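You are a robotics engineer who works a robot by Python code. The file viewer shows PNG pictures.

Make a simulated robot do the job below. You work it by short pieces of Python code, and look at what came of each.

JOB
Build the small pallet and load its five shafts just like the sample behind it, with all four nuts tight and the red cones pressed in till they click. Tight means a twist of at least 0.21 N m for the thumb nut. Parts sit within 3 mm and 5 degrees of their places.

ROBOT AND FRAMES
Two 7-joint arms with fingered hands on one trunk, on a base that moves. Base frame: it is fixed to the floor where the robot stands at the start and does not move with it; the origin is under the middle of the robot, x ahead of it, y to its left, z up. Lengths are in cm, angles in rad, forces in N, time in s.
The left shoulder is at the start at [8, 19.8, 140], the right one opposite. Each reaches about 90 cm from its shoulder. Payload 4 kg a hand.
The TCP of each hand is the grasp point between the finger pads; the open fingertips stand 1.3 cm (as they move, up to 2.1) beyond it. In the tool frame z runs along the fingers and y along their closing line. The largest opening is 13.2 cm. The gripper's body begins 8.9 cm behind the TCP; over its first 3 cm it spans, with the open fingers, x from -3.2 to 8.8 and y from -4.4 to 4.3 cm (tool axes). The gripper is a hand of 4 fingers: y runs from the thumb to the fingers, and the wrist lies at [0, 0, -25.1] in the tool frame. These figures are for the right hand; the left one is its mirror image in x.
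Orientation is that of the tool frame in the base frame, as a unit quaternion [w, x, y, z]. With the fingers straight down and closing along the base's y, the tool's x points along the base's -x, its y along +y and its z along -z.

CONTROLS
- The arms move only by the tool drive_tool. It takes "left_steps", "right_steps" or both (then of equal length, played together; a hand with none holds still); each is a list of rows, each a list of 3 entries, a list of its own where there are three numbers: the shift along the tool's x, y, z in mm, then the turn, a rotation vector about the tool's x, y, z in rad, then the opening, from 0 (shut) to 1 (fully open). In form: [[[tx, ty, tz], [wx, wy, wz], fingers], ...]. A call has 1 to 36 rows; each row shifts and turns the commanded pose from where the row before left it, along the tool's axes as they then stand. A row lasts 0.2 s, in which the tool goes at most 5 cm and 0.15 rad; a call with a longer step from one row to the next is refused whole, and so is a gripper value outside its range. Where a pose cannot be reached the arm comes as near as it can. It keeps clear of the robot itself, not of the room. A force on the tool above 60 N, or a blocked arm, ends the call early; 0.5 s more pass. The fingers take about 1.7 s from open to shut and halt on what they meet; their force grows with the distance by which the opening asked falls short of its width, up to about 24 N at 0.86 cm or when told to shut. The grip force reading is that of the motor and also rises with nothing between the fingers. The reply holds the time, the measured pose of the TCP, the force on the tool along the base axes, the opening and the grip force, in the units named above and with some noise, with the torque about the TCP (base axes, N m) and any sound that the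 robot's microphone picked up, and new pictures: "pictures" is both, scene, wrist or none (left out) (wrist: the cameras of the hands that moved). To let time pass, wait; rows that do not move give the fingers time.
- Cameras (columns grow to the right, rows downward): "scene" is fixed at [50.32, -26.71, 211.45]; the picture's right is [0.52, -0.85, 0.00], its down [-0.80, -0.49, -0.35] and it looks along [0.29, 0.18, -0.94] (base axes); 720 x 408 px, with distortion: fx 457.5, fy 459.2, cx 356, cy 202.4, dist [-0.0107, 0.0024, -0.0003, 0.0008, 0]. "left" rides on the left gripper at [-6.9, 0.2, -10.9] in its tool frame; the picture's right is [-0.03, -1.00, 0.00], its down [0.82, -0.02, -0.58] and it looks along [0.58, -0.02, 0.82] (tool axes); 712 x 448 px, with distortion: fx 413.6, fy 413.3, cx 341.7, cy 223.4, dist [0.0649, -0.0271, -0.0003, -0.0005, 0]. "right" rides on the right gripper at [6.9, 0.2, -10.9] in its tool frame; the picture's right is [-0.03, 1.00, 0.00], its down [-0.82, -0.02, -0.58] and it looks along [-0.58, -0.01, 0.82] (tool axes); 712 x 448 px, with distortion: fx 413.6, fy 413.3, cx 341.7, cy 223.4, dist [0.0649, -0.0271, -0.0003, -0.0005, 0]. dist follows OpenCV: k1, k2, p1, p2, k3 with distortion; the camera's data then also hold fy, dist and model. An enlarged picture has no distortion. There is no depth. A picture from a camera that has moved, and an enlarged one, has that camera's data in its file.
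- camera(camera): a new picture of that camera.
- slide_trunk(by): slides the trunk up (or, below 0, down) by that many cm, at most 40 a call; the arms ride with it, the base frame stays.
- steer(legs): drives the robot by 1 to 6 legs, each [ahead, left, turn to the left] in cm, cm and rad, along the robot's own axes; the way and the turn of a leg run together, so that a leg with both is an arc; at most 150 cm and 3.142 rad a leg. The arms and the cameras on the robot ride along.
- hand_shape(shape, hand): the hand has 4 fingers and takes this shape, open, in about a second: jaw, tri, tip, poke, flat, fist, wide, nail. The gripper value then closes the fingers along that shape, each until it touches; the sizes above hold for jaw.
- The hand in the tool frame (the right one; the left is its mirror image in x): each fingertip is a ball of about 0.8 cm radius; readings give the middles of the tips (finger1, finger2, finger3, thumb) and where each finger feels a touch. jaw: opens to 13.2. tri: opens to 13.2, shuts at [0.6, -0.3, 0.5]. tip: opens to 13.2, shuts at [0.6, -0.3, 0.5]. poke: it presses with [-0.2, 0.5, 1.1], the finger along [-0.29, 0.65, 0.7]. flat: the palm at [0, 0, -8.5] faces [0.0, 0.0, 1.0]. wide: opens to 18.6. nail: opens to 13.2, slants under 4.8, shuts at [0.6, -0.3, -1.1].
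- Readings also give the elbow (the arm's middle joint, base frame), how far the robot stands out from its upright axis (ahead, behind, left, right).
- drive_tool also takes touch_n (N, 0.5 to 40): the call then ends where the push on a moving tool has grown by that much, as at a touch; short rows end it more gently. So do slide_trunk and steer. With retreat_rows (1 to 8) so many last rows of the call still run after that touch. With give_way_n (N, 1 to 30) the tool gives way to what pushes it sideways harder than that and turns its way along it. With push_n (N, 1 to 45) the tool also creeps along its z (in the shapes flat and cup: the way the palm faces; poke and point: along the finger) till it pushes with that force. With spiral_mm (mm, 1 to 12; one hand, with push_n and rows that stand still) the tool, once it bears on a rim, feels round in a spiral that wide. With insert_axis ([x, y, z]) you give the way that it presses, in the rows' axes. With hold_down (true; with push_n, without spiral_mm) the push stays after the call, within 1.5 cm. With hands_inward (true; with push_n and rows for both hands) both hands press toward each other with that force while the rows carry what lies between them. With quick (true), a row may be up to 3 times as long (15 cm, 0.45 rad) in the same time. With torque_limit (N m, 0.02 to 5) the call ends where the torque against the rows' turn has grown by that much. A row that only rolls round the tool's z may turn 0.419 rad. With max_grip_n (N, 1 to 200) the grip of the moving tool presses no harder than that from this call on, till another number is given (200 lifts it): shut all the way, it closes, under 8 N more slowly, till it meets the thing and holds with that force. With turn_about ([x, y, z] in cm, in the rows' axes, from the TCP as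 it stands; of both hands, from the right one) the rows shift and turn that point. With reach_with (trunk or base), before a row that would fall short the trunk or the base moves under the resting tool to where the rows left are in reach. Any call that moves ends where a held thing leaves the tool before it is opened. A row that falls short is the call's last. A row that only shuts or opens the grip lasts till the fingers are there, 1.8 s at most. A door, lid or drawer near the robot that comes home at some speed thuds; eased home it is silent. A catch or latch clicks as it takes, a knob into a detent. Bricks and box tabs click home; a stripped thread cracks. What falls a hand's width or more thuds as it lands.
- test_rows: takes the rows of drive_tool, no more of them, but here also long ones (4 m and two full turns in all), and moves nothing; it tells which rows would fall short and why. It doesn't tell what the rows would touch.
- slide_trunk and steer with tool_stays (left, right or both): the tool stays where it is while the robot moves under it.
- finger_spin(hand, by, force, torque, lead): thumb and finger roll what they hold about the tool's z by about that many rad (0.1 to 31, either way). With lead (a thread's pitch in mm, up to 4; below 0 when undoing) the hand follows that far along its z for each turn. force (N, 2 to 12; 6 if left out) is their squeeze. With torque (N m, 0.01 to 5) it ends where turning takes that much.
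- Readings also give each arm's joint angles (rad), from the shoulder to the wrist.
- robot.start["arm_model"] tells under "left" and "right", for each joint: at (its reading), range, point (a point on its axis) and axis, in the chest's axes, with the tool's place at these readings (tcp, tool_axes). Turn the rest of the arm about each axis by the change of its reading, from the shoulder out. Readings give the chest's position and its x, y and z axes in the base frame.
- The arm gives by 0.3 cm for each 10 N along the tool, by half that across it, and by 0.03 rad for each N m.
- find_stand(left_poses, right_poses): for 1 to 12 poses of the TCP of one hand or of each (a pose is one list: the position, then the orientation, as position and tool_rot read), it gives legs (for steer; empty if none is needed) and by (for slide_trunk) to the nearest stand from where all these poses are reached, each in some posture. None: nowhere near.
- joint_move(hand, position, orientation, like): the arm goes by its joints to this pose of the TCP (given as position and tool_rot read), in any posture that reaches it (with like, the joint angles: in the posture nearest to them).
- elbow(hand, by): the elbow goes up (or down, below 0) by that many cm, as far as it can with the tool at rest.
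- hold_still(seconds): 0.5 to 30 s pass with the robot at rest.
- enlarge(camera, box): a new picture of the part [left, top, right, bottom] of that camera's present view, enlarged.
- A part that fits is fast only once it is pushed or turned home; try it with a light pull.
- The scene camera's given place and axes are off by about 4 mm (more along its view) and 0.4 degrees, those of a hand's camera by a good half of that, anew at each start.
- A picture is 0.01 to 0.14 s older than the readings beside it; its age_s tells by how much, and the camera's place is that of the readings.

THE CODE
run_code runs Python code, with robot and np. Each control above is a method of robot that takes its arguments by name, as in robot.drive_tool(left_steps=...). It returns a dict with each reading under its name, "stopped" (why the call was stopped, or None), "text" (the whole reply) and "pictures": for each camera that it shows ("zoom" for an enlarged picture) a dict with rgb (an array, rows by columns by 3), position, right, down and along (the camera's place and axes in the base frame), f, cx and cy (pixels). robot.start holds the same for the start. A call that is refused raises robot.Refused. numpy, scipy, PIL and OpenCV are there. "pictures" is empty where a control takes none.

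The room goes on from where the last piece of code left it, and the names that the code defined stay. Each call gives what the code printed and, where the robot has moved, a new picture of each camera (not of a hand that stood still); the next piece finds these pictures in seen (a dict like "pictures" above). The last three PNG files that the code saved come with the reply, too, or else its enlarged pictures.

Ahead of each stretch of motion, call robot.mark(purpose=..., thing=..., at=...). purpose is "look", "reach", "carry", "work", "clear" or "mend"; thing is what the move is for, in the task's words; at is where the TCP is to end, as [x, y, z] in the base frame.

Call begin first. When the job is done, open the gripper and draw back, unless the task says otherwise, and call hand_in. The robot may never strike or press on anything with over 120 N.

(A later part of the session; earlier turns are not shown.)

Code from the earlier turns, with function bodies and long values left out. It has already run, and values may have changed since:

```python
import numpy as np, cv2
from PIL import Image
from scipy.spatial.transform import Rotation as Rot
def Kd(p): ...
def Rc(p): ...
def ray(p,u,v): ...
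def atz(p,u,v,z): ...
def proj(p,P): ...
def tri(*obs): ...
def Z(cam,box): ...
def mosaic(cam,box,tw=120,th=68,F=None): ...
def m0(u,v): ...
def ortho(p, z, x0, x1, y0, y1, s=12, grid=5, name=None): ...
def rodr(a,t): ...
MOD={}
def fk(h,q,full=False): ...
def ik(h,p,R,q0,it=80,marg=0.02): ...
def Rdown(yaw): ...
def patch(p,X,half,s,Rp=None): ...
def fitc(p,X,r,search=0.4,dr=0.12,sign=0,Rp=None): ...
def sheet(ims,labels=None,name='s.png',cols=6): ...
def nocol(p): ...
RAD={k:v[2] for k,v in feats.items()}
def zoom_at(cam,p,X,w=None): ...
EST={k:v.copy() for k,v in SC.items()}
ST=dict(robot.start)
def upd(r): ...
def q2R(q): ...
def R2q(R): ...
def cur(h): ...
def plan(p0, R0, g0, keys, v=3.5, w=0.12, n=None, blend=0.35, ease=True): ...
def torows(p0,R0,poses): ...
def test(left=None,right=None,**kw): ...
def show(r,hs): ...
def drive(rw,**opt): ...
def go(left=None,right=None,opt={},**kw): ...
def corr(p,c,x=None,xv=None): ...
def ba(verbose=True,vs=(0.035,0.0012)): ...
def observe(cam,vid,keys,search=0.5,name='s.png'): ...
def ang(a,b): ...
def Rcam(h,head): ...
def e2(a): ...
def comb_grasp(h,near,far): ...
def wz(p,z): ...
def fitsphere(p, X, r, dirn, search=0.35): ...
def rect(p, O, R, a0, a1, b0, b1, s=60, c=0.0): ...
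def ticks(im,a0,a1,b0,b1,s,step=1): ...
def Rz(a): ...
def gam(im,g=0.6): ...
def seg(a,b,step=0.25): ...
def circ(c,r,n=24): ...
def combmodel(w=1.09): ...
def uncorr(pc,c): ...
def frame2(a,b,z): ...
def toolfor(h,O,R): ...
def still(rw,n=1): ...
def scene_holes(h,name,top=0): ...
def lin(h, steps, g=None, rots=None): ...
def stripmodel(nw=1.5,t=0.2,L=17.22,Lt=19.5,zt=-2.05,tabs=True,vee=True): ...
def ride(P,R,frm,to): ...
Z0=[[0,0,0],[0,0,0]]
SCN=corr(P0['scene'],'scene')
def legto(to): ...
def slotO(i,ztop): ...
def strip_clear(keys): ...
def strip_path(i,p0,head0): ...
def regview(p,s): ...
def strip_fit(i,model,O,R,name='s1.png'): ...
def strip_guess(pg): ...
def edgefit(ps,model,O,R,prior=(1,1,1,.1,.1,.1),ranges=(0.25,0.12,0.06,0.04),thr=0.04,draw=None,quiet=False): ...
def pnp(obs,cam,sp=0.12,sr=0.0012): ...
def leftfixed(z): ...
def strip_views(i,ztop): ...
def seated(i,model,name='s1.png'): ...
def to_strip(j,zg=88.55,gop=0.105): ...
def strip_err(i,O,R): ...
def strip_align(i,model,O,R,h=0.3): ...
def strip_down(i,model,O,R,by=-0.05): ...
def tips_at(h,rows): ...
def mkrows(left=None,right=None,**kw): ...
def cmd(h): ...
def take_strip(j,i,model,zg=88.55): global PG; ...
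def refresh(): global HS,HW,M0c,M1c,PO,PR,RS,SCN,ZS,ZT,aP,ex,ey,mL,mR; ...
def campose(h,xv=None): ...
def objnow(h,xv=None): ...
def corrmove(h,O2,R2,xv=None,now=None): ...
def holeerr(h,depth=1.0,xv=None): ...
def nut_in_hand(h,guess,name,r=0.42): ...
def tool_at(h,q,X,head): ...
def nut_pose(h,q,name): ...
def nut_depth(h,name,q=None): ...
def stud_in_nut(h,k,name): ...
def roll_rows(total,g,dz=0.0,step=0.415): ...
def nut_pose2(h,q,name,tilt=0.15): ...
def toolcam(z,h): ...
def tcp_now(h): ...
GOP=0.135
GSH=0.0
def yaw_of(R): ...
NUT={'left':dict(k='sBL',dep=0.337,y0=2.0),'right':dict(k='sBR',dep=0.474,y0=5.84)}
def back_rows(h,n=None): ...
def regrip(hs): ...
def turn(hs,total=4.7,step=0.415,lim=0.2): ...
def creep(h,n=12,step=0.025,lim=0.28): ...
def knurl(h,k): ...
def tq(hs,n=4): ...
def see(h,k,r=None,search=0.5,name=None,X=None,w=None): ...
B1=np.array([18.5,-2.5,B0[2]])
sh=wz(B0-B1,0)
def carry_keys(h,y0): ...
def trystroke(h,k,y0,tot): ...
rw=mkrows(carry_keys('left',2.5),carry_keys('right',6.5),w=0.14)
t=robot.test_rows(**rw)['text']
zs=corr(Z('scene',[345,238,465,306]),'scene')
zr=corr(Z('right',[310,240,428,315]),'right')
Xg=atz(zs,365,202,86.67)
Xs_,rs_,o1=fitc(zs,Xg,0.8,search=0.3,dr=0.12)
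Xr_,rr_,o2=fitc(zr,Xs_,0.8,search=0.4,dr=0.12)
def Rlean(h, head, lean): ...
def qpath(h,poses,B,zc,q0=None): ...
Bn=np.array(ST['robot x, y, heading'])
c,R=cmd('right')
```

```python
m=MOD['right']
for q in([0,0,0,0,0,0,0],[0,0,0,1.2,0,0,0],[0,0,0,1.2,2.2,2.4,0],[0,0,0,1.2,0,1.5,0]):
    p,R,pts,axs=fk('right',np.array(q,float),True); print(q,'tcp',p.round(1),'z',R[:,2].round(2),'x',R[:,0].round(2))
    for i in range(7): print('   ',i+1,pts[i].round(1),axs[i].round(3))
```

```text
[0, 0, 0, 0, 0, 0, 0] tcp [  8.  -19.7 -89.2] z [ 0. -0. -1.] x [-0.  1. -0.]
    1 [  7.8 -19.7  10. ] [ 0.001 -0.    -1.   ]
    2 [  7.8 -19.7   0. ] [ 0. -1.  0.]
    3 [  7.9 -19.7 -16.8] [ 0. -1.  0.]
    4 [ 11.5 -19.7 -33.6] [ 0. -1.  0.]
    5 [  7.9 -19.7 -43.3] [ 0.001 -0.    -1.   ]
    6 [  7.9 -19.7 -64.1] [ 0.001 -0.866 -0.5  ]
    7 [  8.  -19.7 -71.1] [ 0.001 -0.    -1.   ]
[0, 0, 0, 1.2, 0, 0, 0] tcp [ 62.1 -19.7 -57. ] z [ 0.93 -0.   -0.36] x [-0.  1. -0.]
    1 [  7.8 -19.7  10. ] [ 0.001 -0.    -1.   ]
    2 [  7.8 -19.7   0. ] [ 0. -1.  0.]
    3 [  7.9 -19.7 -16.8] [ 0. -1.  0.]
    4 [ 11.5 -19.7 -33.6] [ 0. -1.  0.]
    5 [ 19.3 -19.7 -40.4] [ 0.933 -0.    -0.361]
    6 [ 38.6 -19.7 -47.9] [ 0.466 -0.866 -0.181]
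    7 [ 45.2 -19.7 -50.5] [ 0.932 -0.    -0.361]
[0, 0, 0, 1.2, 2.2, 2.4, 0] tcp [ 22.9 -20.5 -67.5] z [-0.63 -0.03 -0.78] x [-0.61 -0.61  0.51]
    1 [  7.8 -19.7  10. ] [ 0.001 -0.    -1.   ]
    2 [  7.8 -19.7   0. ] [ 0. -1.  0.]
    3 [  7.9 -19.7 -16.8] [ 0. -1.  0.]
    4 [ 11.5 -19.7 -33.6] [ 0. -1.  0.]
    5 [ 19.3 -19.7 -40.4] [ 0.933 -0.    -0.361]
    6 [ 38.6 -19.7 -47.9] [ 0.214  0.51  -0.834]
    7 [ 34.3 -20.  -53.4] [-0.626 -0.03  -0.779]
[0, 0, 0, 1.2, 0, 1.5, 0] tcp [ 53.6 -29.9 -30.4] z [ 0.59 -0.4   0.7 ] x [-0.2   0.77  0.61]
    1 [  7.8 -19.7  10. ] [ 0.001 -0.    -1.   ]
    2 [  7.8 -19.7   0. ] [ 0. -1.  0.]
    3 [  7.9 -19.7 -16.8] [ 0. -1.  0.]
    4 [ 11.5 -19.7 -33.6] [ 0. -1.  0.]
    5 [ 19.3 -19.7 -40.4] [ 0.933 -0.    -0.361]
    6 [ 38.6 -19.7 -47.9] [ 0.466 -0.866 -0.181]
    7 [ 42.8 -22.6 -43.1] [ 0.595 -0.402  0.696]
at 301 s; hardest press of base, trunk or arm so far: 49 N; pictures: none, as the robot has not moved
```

```python
def scan(h,r,zrel,heads,l1=1.45,l0=0.0):
    s=-1 if h=='right' else 1
    for head in heads:
        best=None
        for j7 in(-2,0,2):
            q=np.array([0,-0.2,0.6,1.4,2.2,2.4,j7]); X=np.array([7.8+r,19.7*s,zrel]); es=[]
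            q,e=ik(h,X,Rlean(h,head,l0),q,it=200); q0=q.copy(); es.append(e); dq=0
            for l in np.linspace(l0,l1,25):
                qn,e=ik(h,X,Rlean(h,head,l),q); dq=max(dq,np.abs(qn-q).max()); q=qn; es.append(e)
            if best is None or max(es)<best[0]: best=(max(es),dq,q0,q)
        print(h,'r',r,'z',zrel,'head %.1f err %.3f dq %.2f'%(head,best[0],best[1]),best[2].round(2),best[3].round(2))
for r,z in((45,-53),(45,-40),(55,-45)):
    scan('right',r,z,np.arange(-2.4,3.2,0.4))
```

```text
right r 45 z -53 head -2.4 err 0.629 dq 0.42 [-0.    0.04  0.66  0.97  2.45  2.06  0.14] [-0.3   0.9  -0.1   0.27  1.2   2.84 -0.3 ]
right r 45 z -53 head -2.0 err 0.463 dq 0.27 [-0.    0.12  0.47  1.13  2.41  2.12 -0.3 ] [-0.42  0.83 -0.13  0.33  1.29  2.52 -0.14]
right r 45 z -53 head -1.6 err 0.326 dq 0.18 [-0.    0.1   0.52  1.09  2.42  2.11 -0.69] [-0.51  0.71 -0.14  0.42  1.18  2.38 -0.14]
right r 45 z -53 head -1.2 err 0.051 dq 0.22 [-0.    0.08  0.56  1.05  2.43  2.09 -1.08] [-0.58  0.62 -0.16  0.44  1.13  2.01  0.03]
right r 45 z -53 head -0.8 err 0.000 dq 0.08 [-0.    0.06  0.61  1.01  2.44  2.07 -1.47] [-0.58  0.05  0.14  0.89  1.11  1.6  -0.01]
right r 45 z -53 head -0.4 err 0.000 dq 0.14 [-0.    0.14  0.41  1.17  2.4   2.14 -1.91] [-0.42 -0.12 -0.09  1.35  1.07  0.98  0.22]
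right r 45 z -53 head -0.0 err 0.053 dq 0.36 [-0.    0.12  0.47  1.13  2.41  2.12 -2.3 ] [ 0.07 -0.18 -0.21  1.53  2.84 -0.36 -1.12]
right r 45 z -53 head 0.4 err 0.359 dq 1.74 [-0.    0.1   0.52  1.09  2.42  2.11 -2.69] [ 0.42  0.04 -0.42  1.51  2.08 -0.98 -0.23]
right r 45 z -53 head 0.8 err 0.964 dq 3.33 [-0.   -0.06  0.97  0.65  2.53  1.91 -2.98] [ 0.58  0.06  0.1   0.92  2.03 -1.6   0.01]
right r 45 z -53 head 1.2 err 0.675 dq 0.50 [-0.    0.17  0.33  1.23  2.39  2.16  2.76] [ 0.58  0.69 -0.35  0.97  2.84  2.84  1.44]
right r 45 z -53 head 1.6 err 0.490 dq 0.41 [-0.    0.16  0.37  1.2   2.4   2.15  2.37] [ 0.51  0.66 -0.07  0.59  2.84  2.84  1.25]
right r 45 z -53 head 2.0 err 0.483 dq 0.22 [-0.    0.23  0.21  1.31  2.37  2.19  1.94] [0.42 0.73 0.01 0.38 2.84 2.74 1.18]
right r 45 z -53 head 2.4 err 0.645 dq 0.33 [-0.    0.11  0.48  1.12  2.41  2.12  1.59] [ 0.31  0.92 -0.18  0.36  2.67  2.6   1.19]
right r 45 z -53 head 2.8 err 0.734 dq 0.25 [-0.    0.28  0.11  1.38  2.36  2.21  1.13] [ 0.15  0.95 -0.    0.12  2.17  2.84  0.57]
right r 45 z -40 head -2.4 err 0.443 dq 0.36 [-0.    0.04  0.83  1.14  1.98  2.71 -0.33] [-0.3   1.24 -0.13  0.05  1.22  2.84 -0.23]
right r 45 z -40 head -2.0 err 0.205 dq 0.29 [-0.    0.01  0.9   1.08  2.03  2.65 -0.68] [-0.41  1.01 -0.01  0.05  0.91  2.84 -0.5 ]
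right r 45 z -40 head -1.6 err 0.000 dq 0.11 [-0.    0.1   0.69  1.26  1.87  2.83 -1.24] [-0.5   0.68  0.12  0.37  0.79  2.67 -0.62]
right r 45 z -40 head -1.2 err 0.000 dq 0.06 [-0.   -0.04  1.03  0.97  2.11  2.56 -1.4 ] [-0.58  0.03  0.6   0.76  0.96  2.18 -0.56]
right r 45 z -40 head -0.8 err 0.000 dq 0.07 [-0.   -0.06  1.09  0.91  2.15  2.52 -1.77] [-0.58 -0.3   0.56  1.25  1.19  1.64 -0.45]
right r 45 z -40 head -0.4 err 0.000 dq 0.12 [-0.    0.04  0.83  1.14  1.98  2.71 -2.33] [-0.42 -0.33  0.06  1.83  1.47  0.96 -0.35]
right r 45 z -40 head -0.0 err 0.030 dq 0.55 [-0.   -0.1   1.19  0.8   2.21  2.43 -2.5 ] [-0.01 -0.2  -0.43  2.16  2.84  0.09 -1.32]
right r 45 z -40 head 0.4 err 0.381 dq 1.71 [-0.   -0.12  1.25  0.75  2.24  2.39 -2.88] [ 0.42 -0.09 -0.41  2.07  1.67 -0.96  0.36]
right r 45 z -40 head 0.8 err 0.846 dq 0.38 [-0.    0.11  0.68  1.26  1.86  2.84  2.64] [ 0.36  0.36 -0.36  2.37  2.84  2.54  2.98]
right r 45 z -40 head 1.2 err 0.639 dq 0.48 [-0.    0.11  0.69  1.26  1.87  2.84  2.24] [ 0.48  0.73 -0.43  1.59  2.84  2.84  1.93]
right r 45 z -40 head 1.6 err 0.716 dq 0.46 [-0.    0.11  0.68  1.26  1.86  2.84  1.84] [ 0.48  1.16 -0.43  0.38  2.84  2.84  1.2 ]
right r 45 z -40 head 2.0 err 0.205 dq 0.26 [-0.    0.11  0.68  1.26  1.86  2.84  1.44] [ 0.41  1.01 -0.01  0.05  2.82  2.84  1.09]
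right r 45 z -40 head 2.4 err 0.439 dq 0.36 [-0.    0.11  0.68  1.26  1.86  2.84  1.04] [ 0.29  1.24 -0.13  0.05  2.51  2.84  0.82]
right r 45 z -40 head 2.8 err 0.673 dq 0.38 [-0.    0.1   0.71  1.25  1.88  2.82  0.66] [ 0.15  1.33 -0.1   0.05  2.17  2.84  0.54]
right r 55 z -45 head -2.4 err 0.764 dq 0.27 [-0.    0.64  0.13  1.02  2.34  2.24  0.03] [-0.29  1.22 -0.43  0.44  1.06  2.83 -0.48]
right r 55 z -45 head -2.0 err 0.581 dq 0.39 [-0.    0.47  0.62  0.58  2.45  2.06 -0.27] [-0.37  0.98 -0.13  0.34  1.19  2.53 -0.3 ]
right r 55 z -45 head -1.6 err 0.408 dq 0.14 [-0.    0.61  0.2   0.96  2.35  2.22 -0.76] [-0.43  0.9  -0.16  0.4   1.13  2.33 -0.28]
right r 55 z -45 head -1.2 err 0.088 dq 0.16 [-0.    0.51  0.49  0.72  2.41  2.13 -1.1 ] [-0.47  0.83 -0.18  0.4   1.11  1.93 -0.1 ]
right r 55 z -45 head -0.8 err 0.000 dq 0.09 [-0.    0.58  0.29  0.89  2.37  2.2  -1.55] [-0.45  0.28  0.01  1.04  1.2   1.46 -0.2 ]
right r 55 z -45 head -0.4 err 0.000 dq 0.15 [-0.    0.48  0.57  0.63  2.43  2.08 -1.88] [-0.3  -0.07  0.17  1.3   1.34  0.8  -0.08]
right r 55 z -45 head -0.0 err 0.039 dq 0.55 [-0.    0.54  0.4   0.81  2.39  2.16 -2.32] [ 0.    0.01 -0.21  1.63  2.84 -0.03 -1.26]
right r 55 z -45 head 0.4 err 0.391 dq 1.89 [-0.    0.52  0.45  0.76  2.4   2.14 -2.71] [ 0.29  0.22 -0.41  1.61  1.78 -0.8   0.1 ]
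right r 55 z -45 head 0.8 err 0.920 dq 1.89 [-0.    0.45  0.85  0.27  2.53  1.9  -2.98] [ 0.44  0.5  -0.43  1.26  1.94 -1.45  0.21]
right r 55 z -45 head 1.2 err 0.786 dq 0.40 [-0.    0.59  0.26  0.92  2.36  2.21  2.73] [ 0.45  0.87 -0.34  1.05  2.84  2.84  1.73]
right r 55 z -45 head 1.6 err 0.618 dq 0.30 [-0.    0.57  0.31  0.88  2.37  2.19  2.34] [ 0.41  0.87 -0.06  0.54  2.84  2.84  1.41]
right r 55 z -45 head 2.0 err 0.620 dq 0.25 [-0.    0.55  0.36  0.84  2.38  2.18  1.95] [ 0.37  1.08 -0.35  0.53  2.84  2.84  1.26]
right r 55 z -45 head 2.4 err 0.786 dq 0.20 [-0.    0.62  0.17  0.98  2.35  2.23  1.52] [ 0.29  1.34 -0.39  0.15  2.84  2.3   1.45]
right r 55 z -45 head 2.8 err 0.906 dq 0.38 [-0.    0.68  0.03  1.08  2.33  2.26  1.1 ] [ 0.15  1.35 -0.43  0.3   2.25  2.84  0.66]
at 301 s; hardest press of base, trunk or arm so far: 49 N; pictures: none, as the robot has not moved
```

```python
B0=np.array(ST['robot x, y, heading']); sh=wz(B0-B1,0)
XL=tool_at('left',np.array([-1.6,0.2,0]),wz(EST['sFL'],95.5)+sh,2.5+np.pi)[0]
rw=mkrows([(XL,Rdown(2.5),None)],[([83,-27,97],Rdown(-0.77),0.29)],w=0.13,v=2.0)
t=robot.test_rows(**rw)['text']; print(len(rw['left_steps']),t)
robot.mark(purpose='carry',thing='nut for the left front stud',at=[float(x) for x in XL-sh])
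if t.startswith('every'):
    r=drive(rw,max_grip_n=12)
    if not r['stopped']:
        nut_pose('left',np.array([-1.6,0.2,0]),'l0.png')
        r=upd(robot.steer(legs=[legto([B1[0],B1[1],B0[2]])])); show(r,['left','right']); print(ST['robot x, y, heading'])
        O,Rn,Xc=nut_pose('left',np.array([-1.6,0.2,0]),'l.png')
```

```text
14 every row is in reach
left fingertips at the last pose, as now bent (base frame): [[66.1, 20.9, 95.1], [62.3, 21.9, 95.1], [61.7, 21.1, 95.2], [63.9, 18.0, 95.1]]
right fingertips at the last pose, as now bent (base frame): [[83.7, -28.9, 96.6], [81.3, -26.3, 96.5], [82.2, -25.3, 96.5], [85.0, -27.6, 96.6]]
stopped: None | t 305.1
  left [63.43 20.45 95.49] yaw 2.5025 z [ 0.0013 -0.0025 -1.    ] F [0.0, -0.6, -0.8] T [0.0, 0.04, 0.04] gap 1.48 grip 11.9 q [-0.051, -0.34, 0.394, 2.009, 1.843, 2.864, 2.813]
  right [ 83.09 -27.09  96.99] yaw -0.7707 z [ 0.0026  0.0011 -1.    ] F [-0.3, -0.7, -0.9] T [-0.01, -0.01, 0.0] gap 3.83 grip 0.0 q [0.204, 0.016, 1.087, 0.641, 2.391, 2.162, -1.744]
  > left_touch: [[-1.94, 1.58, 0.45], -, -, [-1.81, -1.26, 0.51]]
  > left joints allow a turn about the tool's z of: [6.283, -0.175]
  > right joints allow a turn about the tool's z of: [5.061, -1.396]
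  > hardest press of base, trunk or arm so far: 49 N
  > stops so far: 1
left in tool [-1.749  0.072  0.014] axis [-0.036  0.034  0.999] world [64.877 19.464 95.481] scene [64.789 19.294 95.481] 0.307
stopped: None | t 306.9
  left [53.65 16.01 95.47] yaw 2.5050 z [ 4.4e-03  6.0e-04 -1.0e+00] F [0.5, -0.6, -0.3] T [0.04, 0.01, 0.01] gap 1.46 grip 12.5 q [-0.052, -0.337, 0.393, 2.009, 1.845, 2.864, 2.815]
  right [ 73.43 -31.32  97.26] yaw -0.7688 z [ 0.0049  0.0067 -1.    ] F [0.4, -0.9, -0.6] T [0.03, 0.06, -0.02] gap 3.83 grip 0.1 q [0.204, 0.019, 1.084, 0.639, 2.391, 2.161, -1.744]
  > left_touch: [[-1.98, 1.48, 0.44], -, -, [-1.84, -1.26, 0.55]]
  > hardest press of base, trunk or arm so far: 49 N
  > stops so far: 1
[18.1, -2.51, 0.009]
left in tool [-1.639  0.028  0.   ] axis [0.015 0.055 0.998] world [54.985 15.059 95.475] scene [54.926 15.118 95.475] 0.42
at 307 s; hardest press of base, trunk or arm so far: 49 N; pictures: scene, right, left, l0.png, l.png
```

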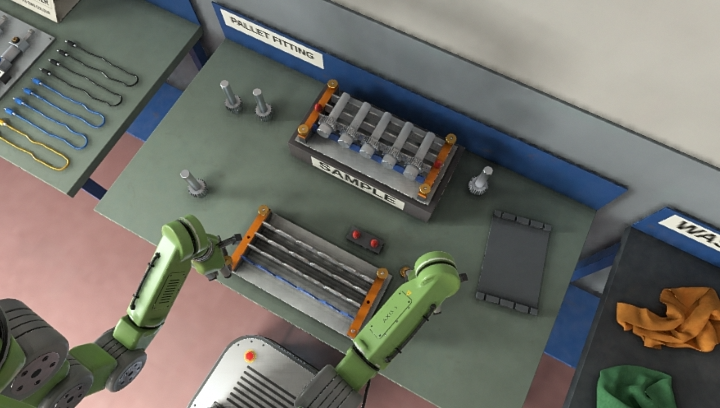

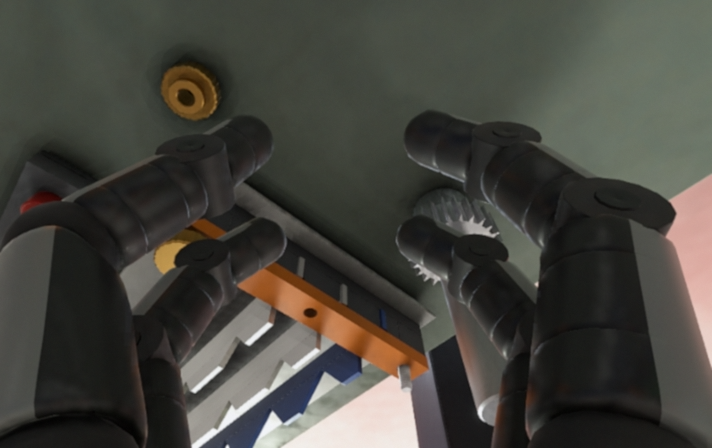

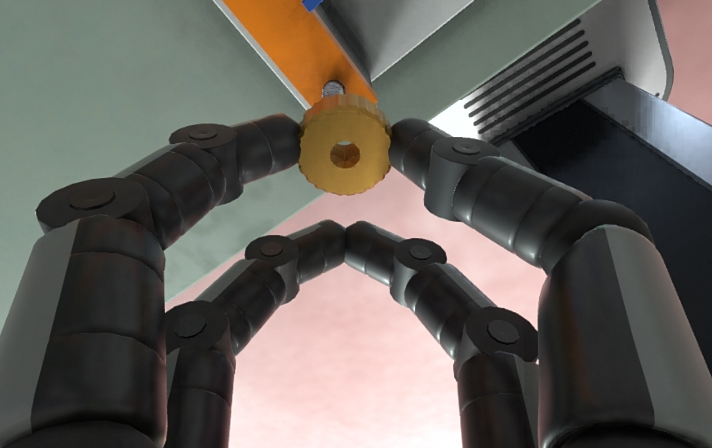

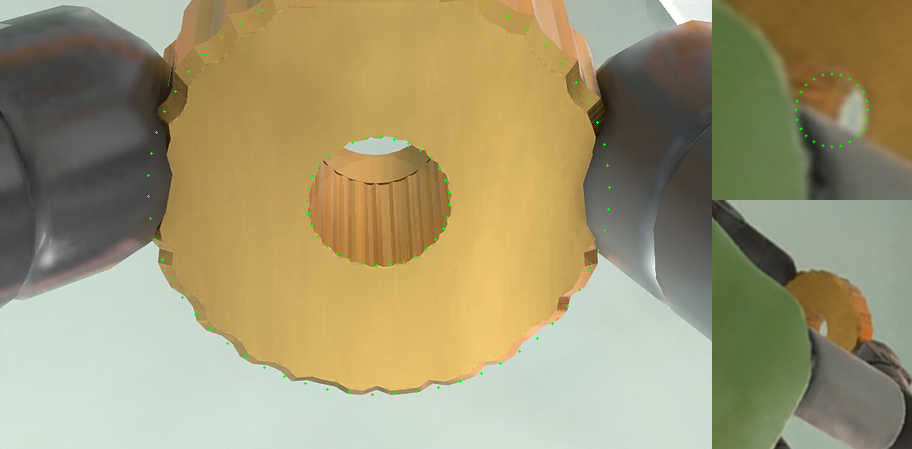

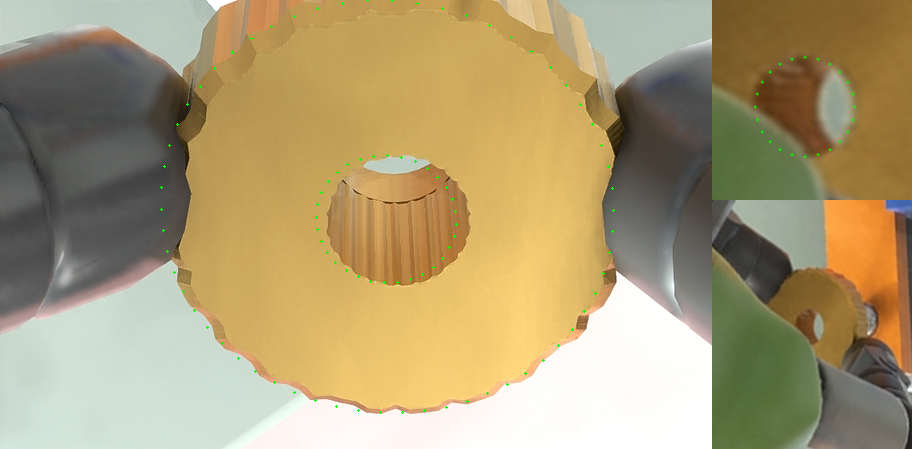

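```python
Xn=see('right','n5',r=0.87,X=wz(EST['n5'],86.6))
stud=wz(0.5*(EST['sFL']+np.array([55.25,15.36,0])),91.87)
d=wz(stud-0.5*(O+Xc),-1.5); print(d)
c,R=cmd('left')
qN=np.array([-1.8,0,0.])
P5,R5=tool_at('right',qN,wz(EST['n5'],89.5),-0.77)
r=go([(c+d,None,None)],[(P5+[-1,-0.6,2.5],None,None),(P5,R5,None)],v=2.0)
def nut_now(h,q,name):
    P,R=cur(h); z=corr(zoom_at(h,campose(h),P+R@q,w=150),h); Xh,rr,ov=fitc(z,P+R@q,0.43,search=0.35,dr=0.04)
    zs=corr(zoom_at('scene',SCN,Xh),'scene'); Xs,r2,o2=fitc(zs,Xh,0.42,search=0.2,dr=0.04)
    X,e=tri((z,*proj(z,Xh)[0]),(zs,*proj(zs,Xs)[0]))
    Image.fromarray(np.hstack([gam(z['rgb'],0.8)[:400],np.vstack([ov,o2])])).save(name)
    print(h,'hand',Xh.round(3),round(rr,3),'in tool',(R.T@(Xh-P)).round(3),'scene',Xs.round(3),round(r2,3),'tri',X.round(3),e); return Xh,Xs
Xh,Xs=nut_now('left',np.array([-1.66,0,0]),'l.png'); print('stud',stud)
Xn=see('right','n5',r=0.87,X=wz(EST['n5'],86.6),name='r.png',w=160)
```

```text
right n5 [ 78.88 -25.51  86.6 ] [ 0.06 -0.05  0.  ] 0.879
[ 0.32392269  0.24940945 -1.5       ]
stopped: None | t 308.9
  left [54.2  16.51 94.13] yaw 2.5031 z [ 0.0025  0.0013 -1.    ] F [-0.1, 0.5, -0.8] T [0.0, -0.02, 0.05] gap 1.46 grip 11.9 q [-0.044, -0.278, 0.265, 2.046, 1.948, 2.751, 2.911]
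  right [ 80.08 -26.62  89.59] yaw -0.7688 z [ 8.0e-04  1.9e-03 -1.0e+00] F [-0.7, -0.4, 0.2] T [0.01, 0.0, 0.01] gap 3.83 grip 0.1 q [0.096, 0.428, 0.586, 0.48, 2.581, 1.801, -1.447]
  > left_touch: [[-1.85, 1.42, 0.5], -, -, [-1.84, -1.36, 0.54]]
  > left joints allow a turn about the tool's z of: [6.283, -0.175]
  > right joints allow a turn about the tool's z of: [4.538, -1.571]
  > hardest press of base, trunk or arm so far: 49 N
  > stops so far: 1
left hand [55.533 15.376 94.132] 0.421 in tool [-1.747 -0.116 -0.   ] scene [55.628 15.386 94.132] 0.414 tri [55.617 15.314 94.342] [0.005, 0.005]
stud [55.27911103 15.33793257 91.87      ]
right n5 [ 78.89 -25.54  86.6 ] [ 0.08 -0.08  0.  ] 0.881
at 309 s; hardest press of base, trunk or arm so far: 49 N; pictures: scene, right, left, l.png, r.png
```

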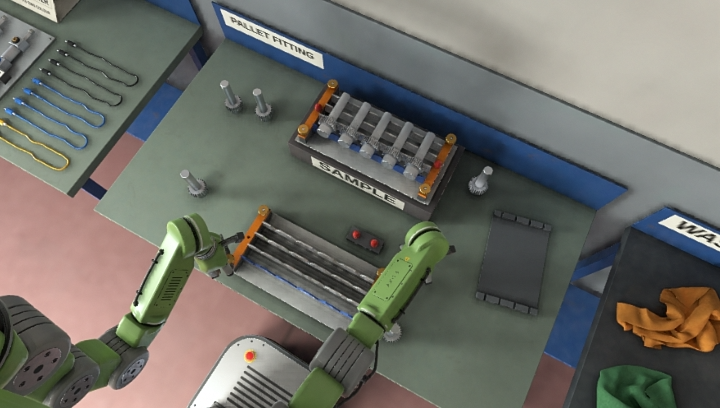

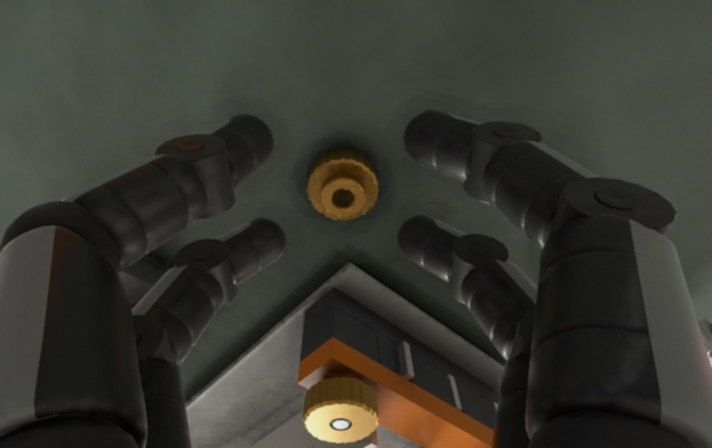

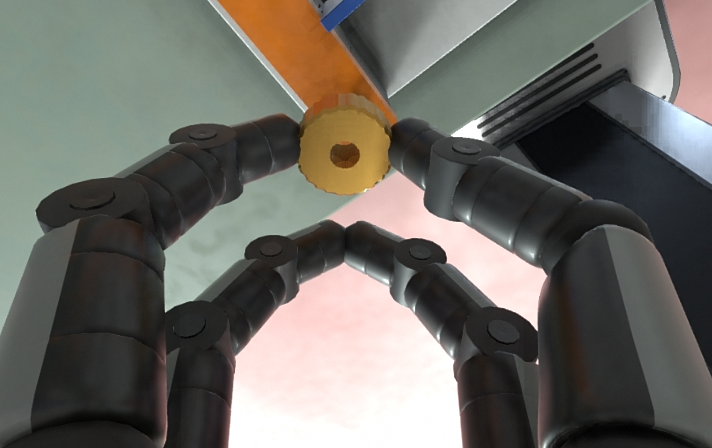

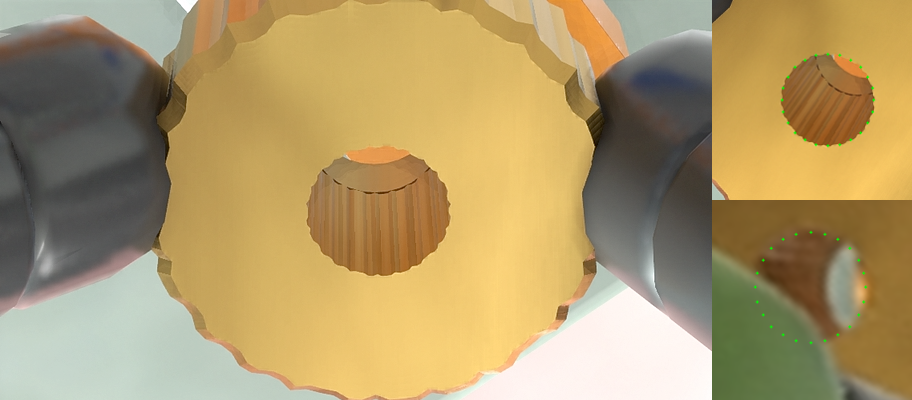

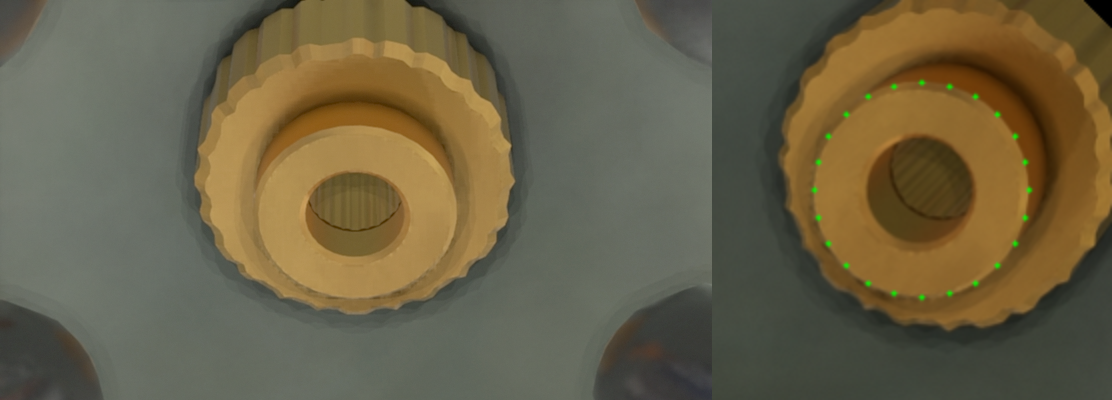

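```python
c,R=cmd('left'); d=np.array([-0.27,-0.02,-0.35])
r=drive(still(lin('left',[d/2,d/2])))
Xh,Xs=nut_now('left',np.array([-1.7,0,0]),'l.png'); print('stud',stud)
```

```text
stopped: None | t 309.6
  left [53.79 16.35 93.71] yaw 2.5031 z [ 0.0025  0.0013 -1.    ] F [0.1, -0.1, -1.1] T [0.01, 0.0, 0.02] gap 1.46 grip 11.9 q [-0.047, -0.276, 0.243, 2.058, 1.972, 2.724, 2.939]
  > left_touch: [[-1.91, 1.53, 0.52], -, -, [-1.76, -1.27, 0.54]]
  > left joints allow a turn about the tool's z of: [6.283, 0.0]
  > hardest press of base, trunk or arm so far: 49 N
  > stops so far: 1
left hand [55.385 15.146 93.712] 0.424 in tool [-1.998 -0.017  0.   ] scene [55.355 15.344 93.712] 0.421 tri [55.37  15.23  93.755] [0.095, 0.095]
stud [55.27911103 15.33793257 91.87      ]
at 310 s; hardest press of base, trunk or arm so far: 49 N; pictures: scene, left, l.png
```

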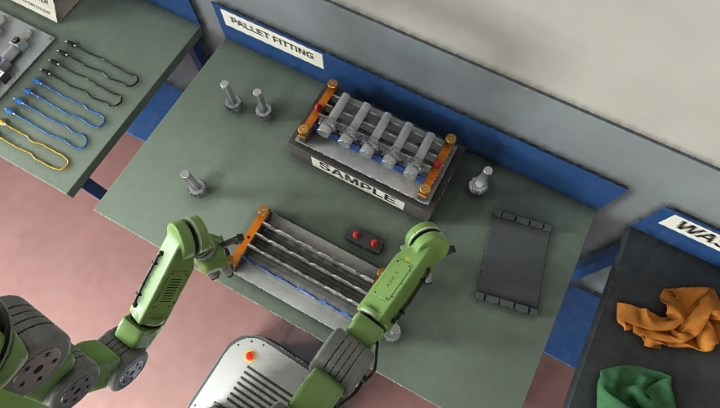

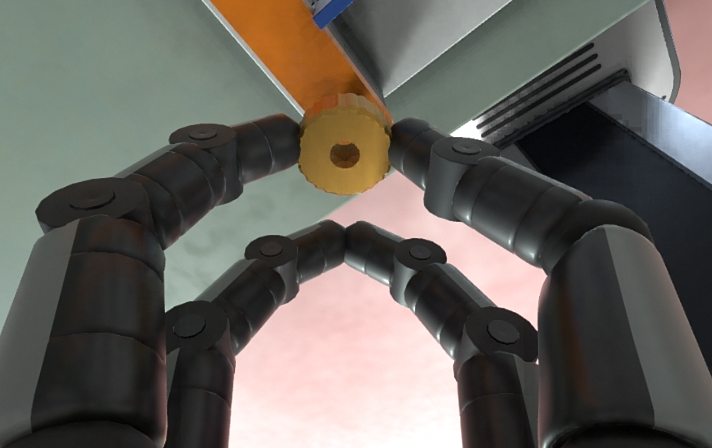

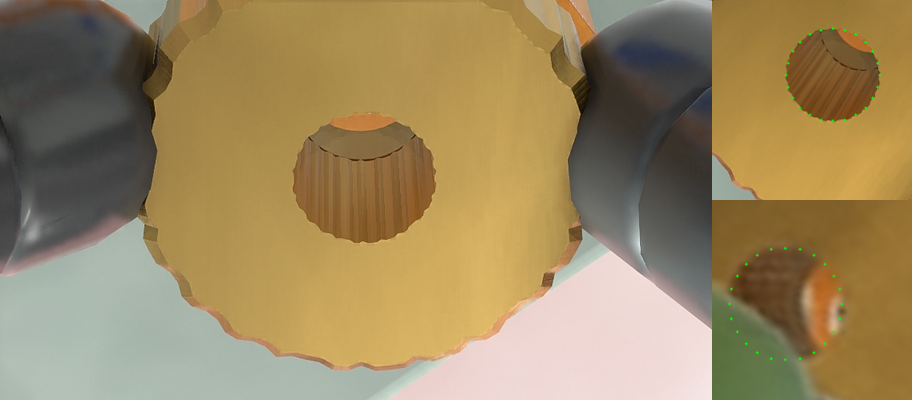

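```python
r=drive(lin('left',[[-0.06,0,-0.1]]+[[0,0,-0.15]]*10),touch_n=4)
print(stud_in_nut('left','sFL','l.png'))
```

```text
stopped: stopped in row 11 (left hand): the force on the tool changed by as much as was asked; the commanded pose now lies on the row's line, as far along as the tool got | t 312.6
  left [53.9  16.38 92.37] yaw 2.5031 z [ 4.4e-03  6.0e-04 -1.0e+00] F [-0.7, -0.1, 1.5] T [-0.04, 0.0, 0.02] gap 1.37 grip 12.5 q [-0.044, -0.237, 0.145, 2.084, 2.054, 2.63, 3.018]
  > left_touch: [[-1.79, 1.57, 0.44], -, -, [-1.84, -1.38, 0.44]]
  > left joints allow a turn about the tool's z of: [6.283, 0.0]
  > hardest press of base, trunk or arm so far: 49 N
  > stops so far: 1
  > stopped in row 11 (left hand): the force on the tool changed by as much as was asked; the commanded pose now lies on the row's line, as far along as the tool got
left stud top below nut top 0.295 r 0.444 0.301 nut in tool [-1.59  0.    0.21]
0.2950001152999675
at 313 s; hardest press of base, trunk or arm so far: 49 N; pictures: scene, left, l.png
```

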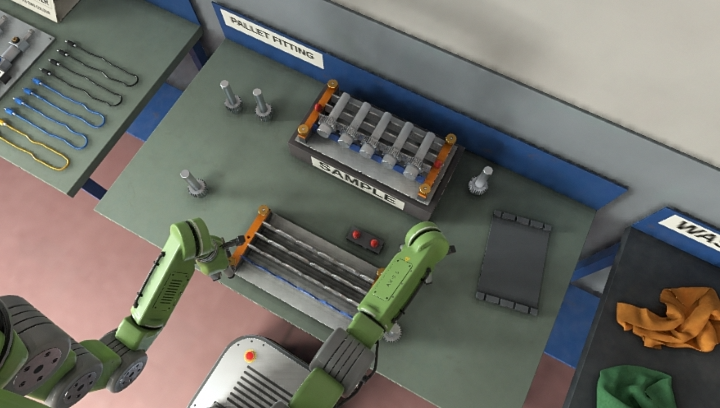

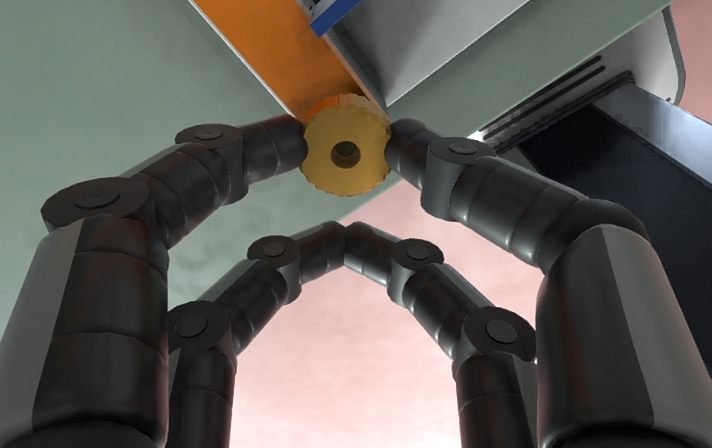

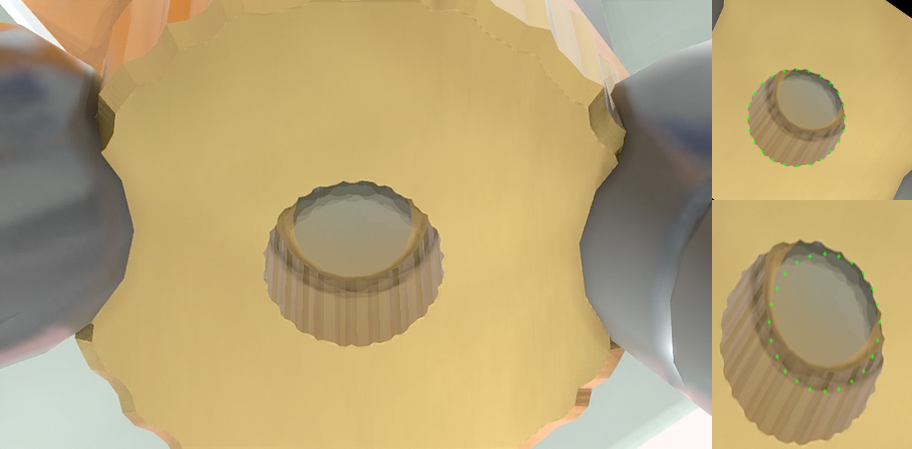

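```python
NUT['left']={'k':'sFL','dep':0.45,'y0':2.42}
c,R=cmd('left'); S=wz(stud,0); EST['sFL']=wz(stud,91.866)
rows=[Z0+[0.29]]+torows(c,R,plan(c,R,0.29,[(wz(c+(S-c)*0.25,92.78),None,None),(wz(S,92.78),Rdown(2.42),None)],n=4,ease=False))
rows+=[Z0+[GOP],[[0,0,5.4],[0,0,0],GOP],Z0+[GSH],Z0+[GSH]]
robot.mark(purpose='work',thing='left front nut: screw down and tighten',at=[float(x) for x in wz(stud,91.8)])
print(robot.test_rows(left_steps=rows+roll_rows(5.8,GSH,dz=0.115))['text'])
r=drive({'left_steps':rows},max_grip_n=200)
if not r['stopped']:
    r=turn(['left'],total=5.8)
```

```text
every row is in reach
left fingertips at the last pose, as now bent (base frame): [[57.5, 16.8, 91.7], [53.6, 16.1, 91.7], [53.4, 15.4, 91.7], [56.6, 13.3, 91.6]]
stopped: None | t 317.4
  left [55.22 15.41 92.07] yaw 2.4203 z [-1.9e-03  7.0e-04 -1.0e+00] F [2.9, 1.4, -0.1] T [0.03, 0.02, 0.01] gap 0.01 grip 24.8 q [-0.08, -0.197, 0.15, 2.035, 2.049, 2.63, 2.967]
  > left_mean force: [1.46, 0.78, 0.55]
  > left_touch: [[-1.62, 0.31, 0.39], -, [1.52, -0.31, 0.4], -]
  > right_mean force: [0.06, 0.15, 0.12]
  > left joints allow a turn about the tool's z of: [6.283, 0.0]
  > hardest press of base, trunk or arm so far: 49 N
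  > stops so far: 1
stopped: None | t 320.6
  left [55.22 15.57 91.98] yaw 2.9011 z [ 2.e-04  2.e-03 -1.e+00] F [-2.1, 4.2, -0.4] T [-0.01, -0.08, 0.02] gap 0.01 grip 24.0 q [-0.077, -0.656, 0.976, 1.494, 2.313, 2.278, -2.576]
  > left joints allow a turn about the tool's z of: [0.524, -5.76]
  > hardest press of base, trunk or arm so far: 49 N
  > stops so far: 1
left stud top below nut top 0.392 r 0.438 0.306 nut in tool [-0.07 -0.26 -0.28]
left expected 0.335
at 321 s; hardest press of base, trunk or arm so far: 49 N; pictures: scene, left, left.png
```

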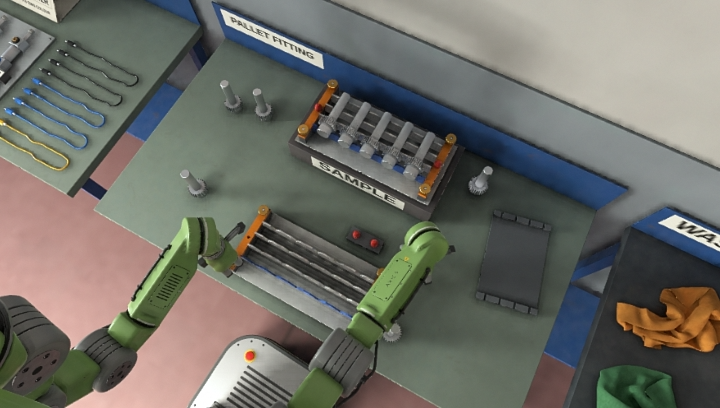

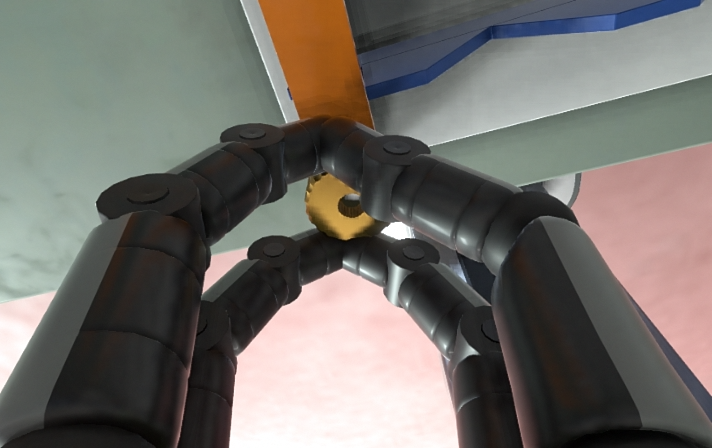

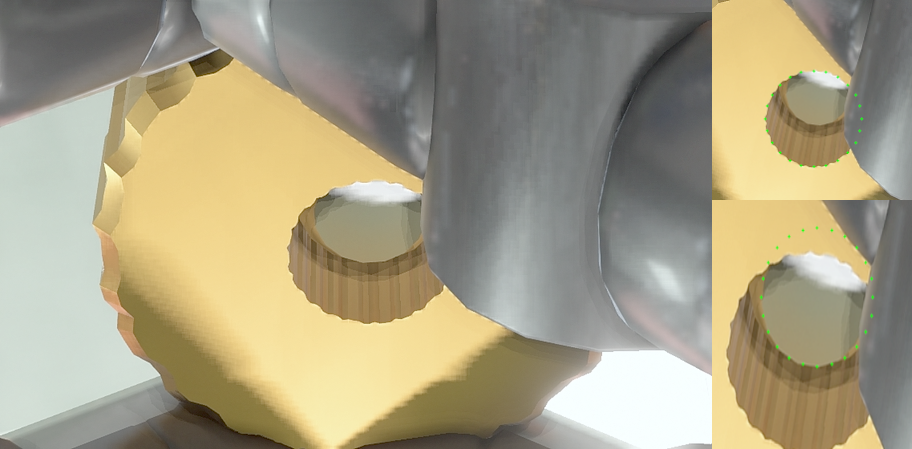

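```python
NUT['left']['dep']=0.39
for i in range(3):
    r=regrip(['left'])
    if r['stopped']: break
    r=turn(['left'],total=5.8,lim=0.22)
    if r['stopped']: break
```

```text
stopped: None | t 326.6
  left [55.26 15.37 92.25] yaw 2.4222 z [-0.0056  0.0021 -1.    ] F [-2.2, 2.7, 1.0] T [-0.02, -0.09, -0.04] gap 0.01 grip 24.0 q [-0.079, -0.15, 0.072, 2.08, 2.012, 2.676, 2.927]
  > left_touch: [[-1.6, 0.58, 0.39], [1.48, 0.08, 0.44], [1.44, -0.07, 0.4], [-1.72, 0.06, 0.39]]
  > left joints allow a turn about the tool's z of: [6.283, 0.0]
  > hardest press of base, trunk or arm so far: 49 N
  > stops so far: 1
stopped: None | t 329.9
  left [55.33 15.47 92.19] yaw 2.9011 z [ 2.e-04  2.e-03 -1.e+00] F [-0.2, 0.9, -0.6] T [-0.01, 0.05, 0.04] gap 0.01 grip 23.9 q [-0.079, -0.632, 0.932, 1.527, 2.293, 2.307, -2.592]
  > left joints allow a turn about the tool's z of: [0.524, -5.76]
  > hardest press of base, trunk or arm so far: 49 N
  > stops so far: 1
left stud top below nut top 0.252 r 0.436 0.292 nut in tool [0.1  0.01 0.07]
left expected 0.275
stopped: None | t 335.8
  left [55.24 15.5  91.82] yaw 2.4177 z [ 1.9e-03 -7.0e-04 -1.0e+00] F [0.0, 1.9, -0.9] T [-0.02, 0.01, -0.02] gap 0.01 grip 23.7 q [-0.075, -0.131, 0.026, 2.096, 2.051, 2.632, 2.958]
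  > left_touch: [[-1.52, 0.34, 0.29], -, -, -]
  > left joints allow a turn about the tool's z of: [6.283, 0.0]
  > hardest press of base, trunk or arm so far: 49 N
  > stops so far: 1
stopped: None | t 339.1
  left [55.23 15.48 91.75] yaw 2.8949 z [-4.e-03  5.e-04 -1.e+00] F [-2.0, 3.3, -0.4] T [0.02, -0.02, 0.01] gap 0.01 grip 24.5 q [-0.077, -0.578, 0.841, 1.587, 2.262, 2.354, -2.632]
  > left joints allow a turn about the tool's z of: [0.524, -5.76]
  > hardest press of base, trunk or arm so far: 49 N
  > stops so far: 1
left stud top below nut top 0.142 r 0.43 0.292 nut in tool [-0.15 -0.12 -0.26]
left expected 0.159
stopped: None | t 345.0
  left [55.08 15.28 91.94] yaw 2.4203 z [-5.0e-04  4.4e-03 -1.0e+00] F [4.0, -1.0, -0.2] T [-0.01, 0.04, -0.02] gap 0.07 grip 17.8 q [-0.082, -0.103, -0.031, 2.142, 2.005, 2.679, 2.927]
  > left_touch: [[-1.31, 0.82, 0.48], [1.31, 0.33, 0.51], [1.35, -0.16, 0.37], [-1.37, -0.43, 0.51]]
  > left joints allow a turn about the tool's z of: [6.283, 0.0]
  > hardest press of base, trunk or arm so far: 49 N
  > stops so far: 1
stopped: None | t 348.4
  left [55.28 15.36 91.83] yaw 2.9011 z [ 0.0025  0.0037 -1.    ] F [-1.3, 2.8, 0.4] T [-0.02, 0.01, 0.03] gap 0.0 grip 23.7 q [-0.08, -0.527, 0.749, 1.663, 2.22, 2.409, -2.662]
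  > left joints allow a turn about the tool's z of: [0.349, -5.76]
  > hardest press of base, trunk or arm so far: 49 N
  > stops so far: 1
left stud top below nut top 0.029 r 0.425 0.292 nut in tool [ 0.07 -0.04 -0.07]
left expected 0.044
at 348 s; hardest press of base, trunk or arm so far: 49 N; pictures: scene, left.png
```

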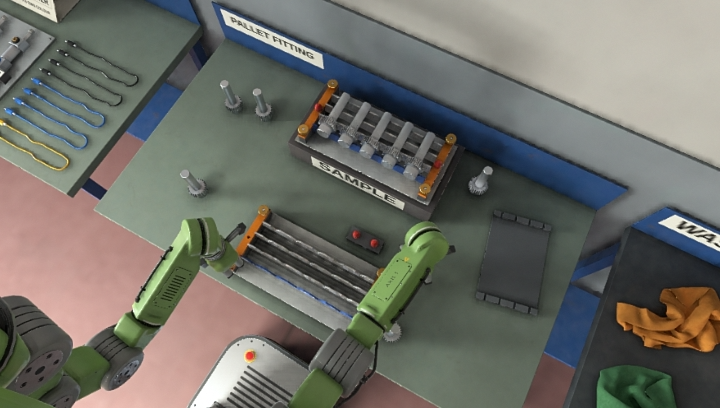

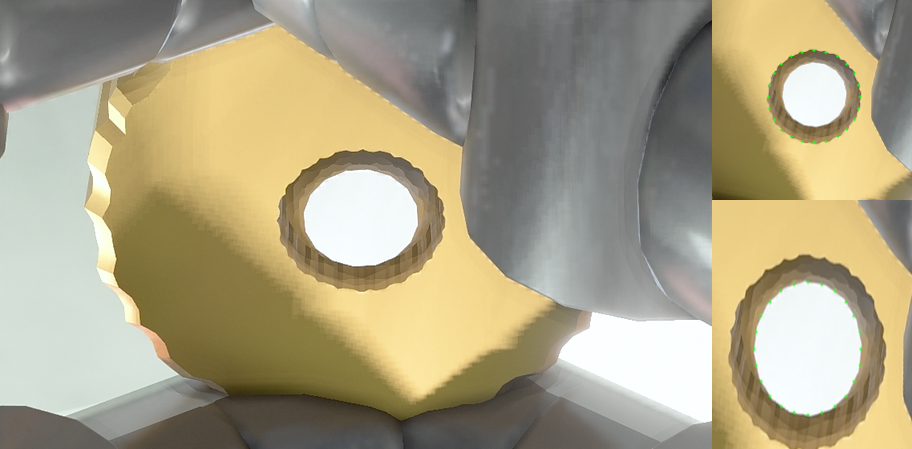

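```python
NUT['left'].update(dep=0.05,y0=1.19)
r=regrip(['left'])
if not r['stopped']:
    y=yaw_of(cmd('left')[1])
    r=drive({'left_steps':roll_rows(1.9,GSH,dz=0.035,step=0.4)+roll_rows(2.7,GSH,dz=0.04,step=0.1)},torque_limit=0.17)
    print('turned',(y-yaw_of(cmd('left')[1]))%(2*np.pi))
    stud_in_nut('left','sFL','l.png')
```

```text
stopped: None | t 353.3
  left [55.43 15.28 91.88] yaw 1.1893 z [-5.0e-04 -2.8e-03 -1.0e+00] F [2.6, 3.3, 1.1] T [-0.02, 0.0, 0.01] gap 0.0 grip 23.8 q [-0.079, -0.124, 0.024, 2.108, 2.012, 2.679, 1.695]
  > left_touch: [[-1.61, 0.18, 0.55], [1.33, 0.32, 0.55], [1.33, -0.39, 0.5], -]
  > left joints allow a turn about the tool's z of: [4.887, -1.222]
  > hardest press of base, trunk or arm so far: 49 N
  > stops so far: 1
stopped: stopped in row 19 (left hand): the torque grew by the amount asked; the commanded pose is now the measured one | t 358.2
  left [55.11 15.34 91.94] yaw -2.0155 z [-0.0021  0.0034 -1.    ] F [-3.5, 2.4, -0.2] T [0.1, -0.01, 0.13] gap 0.0 grip 23.5 q [-0.082, -0.391, 0.506, 1.826, 2.136, 2.524, -1.382]
  > left joints allow a turn about the tool's z of: [1.745, -4.538]
  > hardest press of base, trunk or arm so far: 49 N
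  > stops so far: 1
  > stopped in row 19 (left hand): the torque grew by the amount asked; the commanded pose is now the measured one
turned 3.2129431218217803
left stud top below nut top -0.045 r 0.417 0.291 nut in tool [-0.06 -0.04  0.12]
at 358 s; hardest press of base, trunk or arm so far: 49 N; pictures: scene, left, l.png
```

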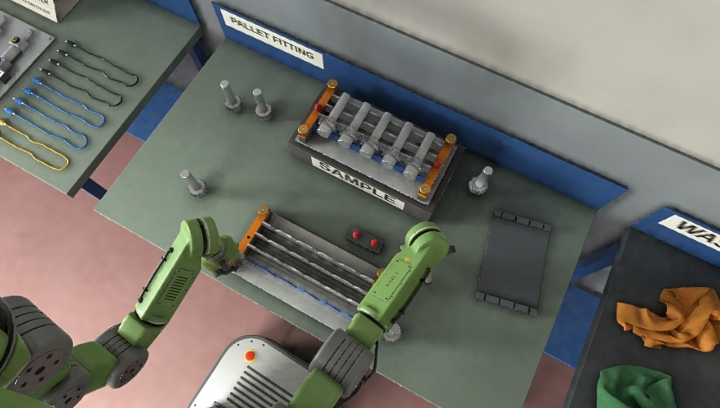

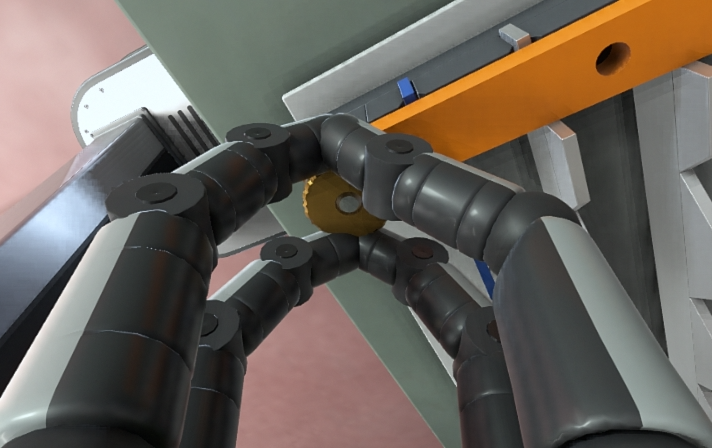

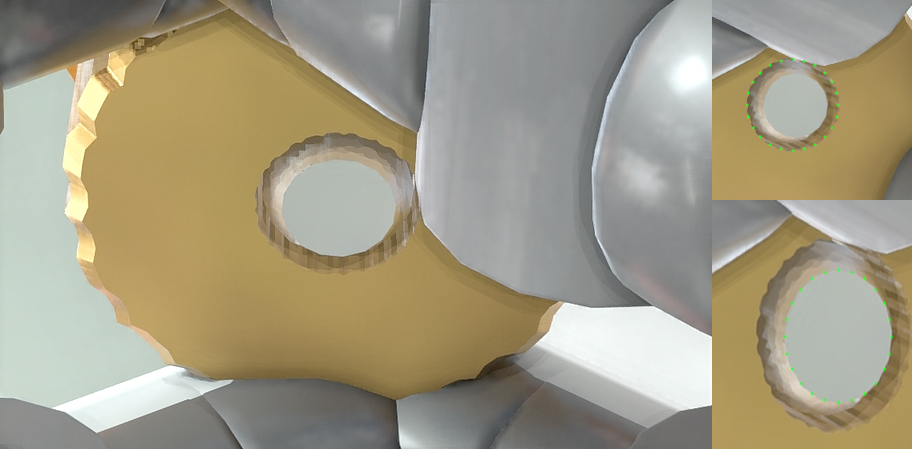

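```python
k0=knurl('left','sFL')
r=creep('left',n=10,step=0.03,lim=0.26)
k1=knurl('left','sFL')
Image.fromarray(np.vstack([k0,k1])).save('l.png')
tq(['left'],2)
```

```text
stopped: None | t 361.9
  left [55.02 15.54 91.93] yaw -2.3137 z [ 2.0e-04  4.5e-03 -1.0e+00] F [-2.5, 4.5, 1.1] T [0.05, -0.04, 0.25] gap 0.0 grip 24.1 q [-0.082, -0.422, 0.557, 1.796, 2.152, 2.499, -1.662]
  > left_mean force: [-2.42, 4.43, 1.59]
  > right_mean force: [-0.25, -0.06, 0.26]
  > left joints allow a turn about the tool's z of: [1.396, -4.712]
  > hardest press of base, trunk or arm so far: 49 N
  > stops so far: 1
left turned 0.3 [[-1.81, 0.65, 0.54], [1.81, -0.11, 0.17], [1.84, -0.72, 0.53], [-2.13, 0.29, 0.09]]
{'left': ([0.33, 0.32], np.float64(0.325))}
at 363 s; hardest press of base, trunk or arm so far: 49 N; pictures: scene, left, l.png
```

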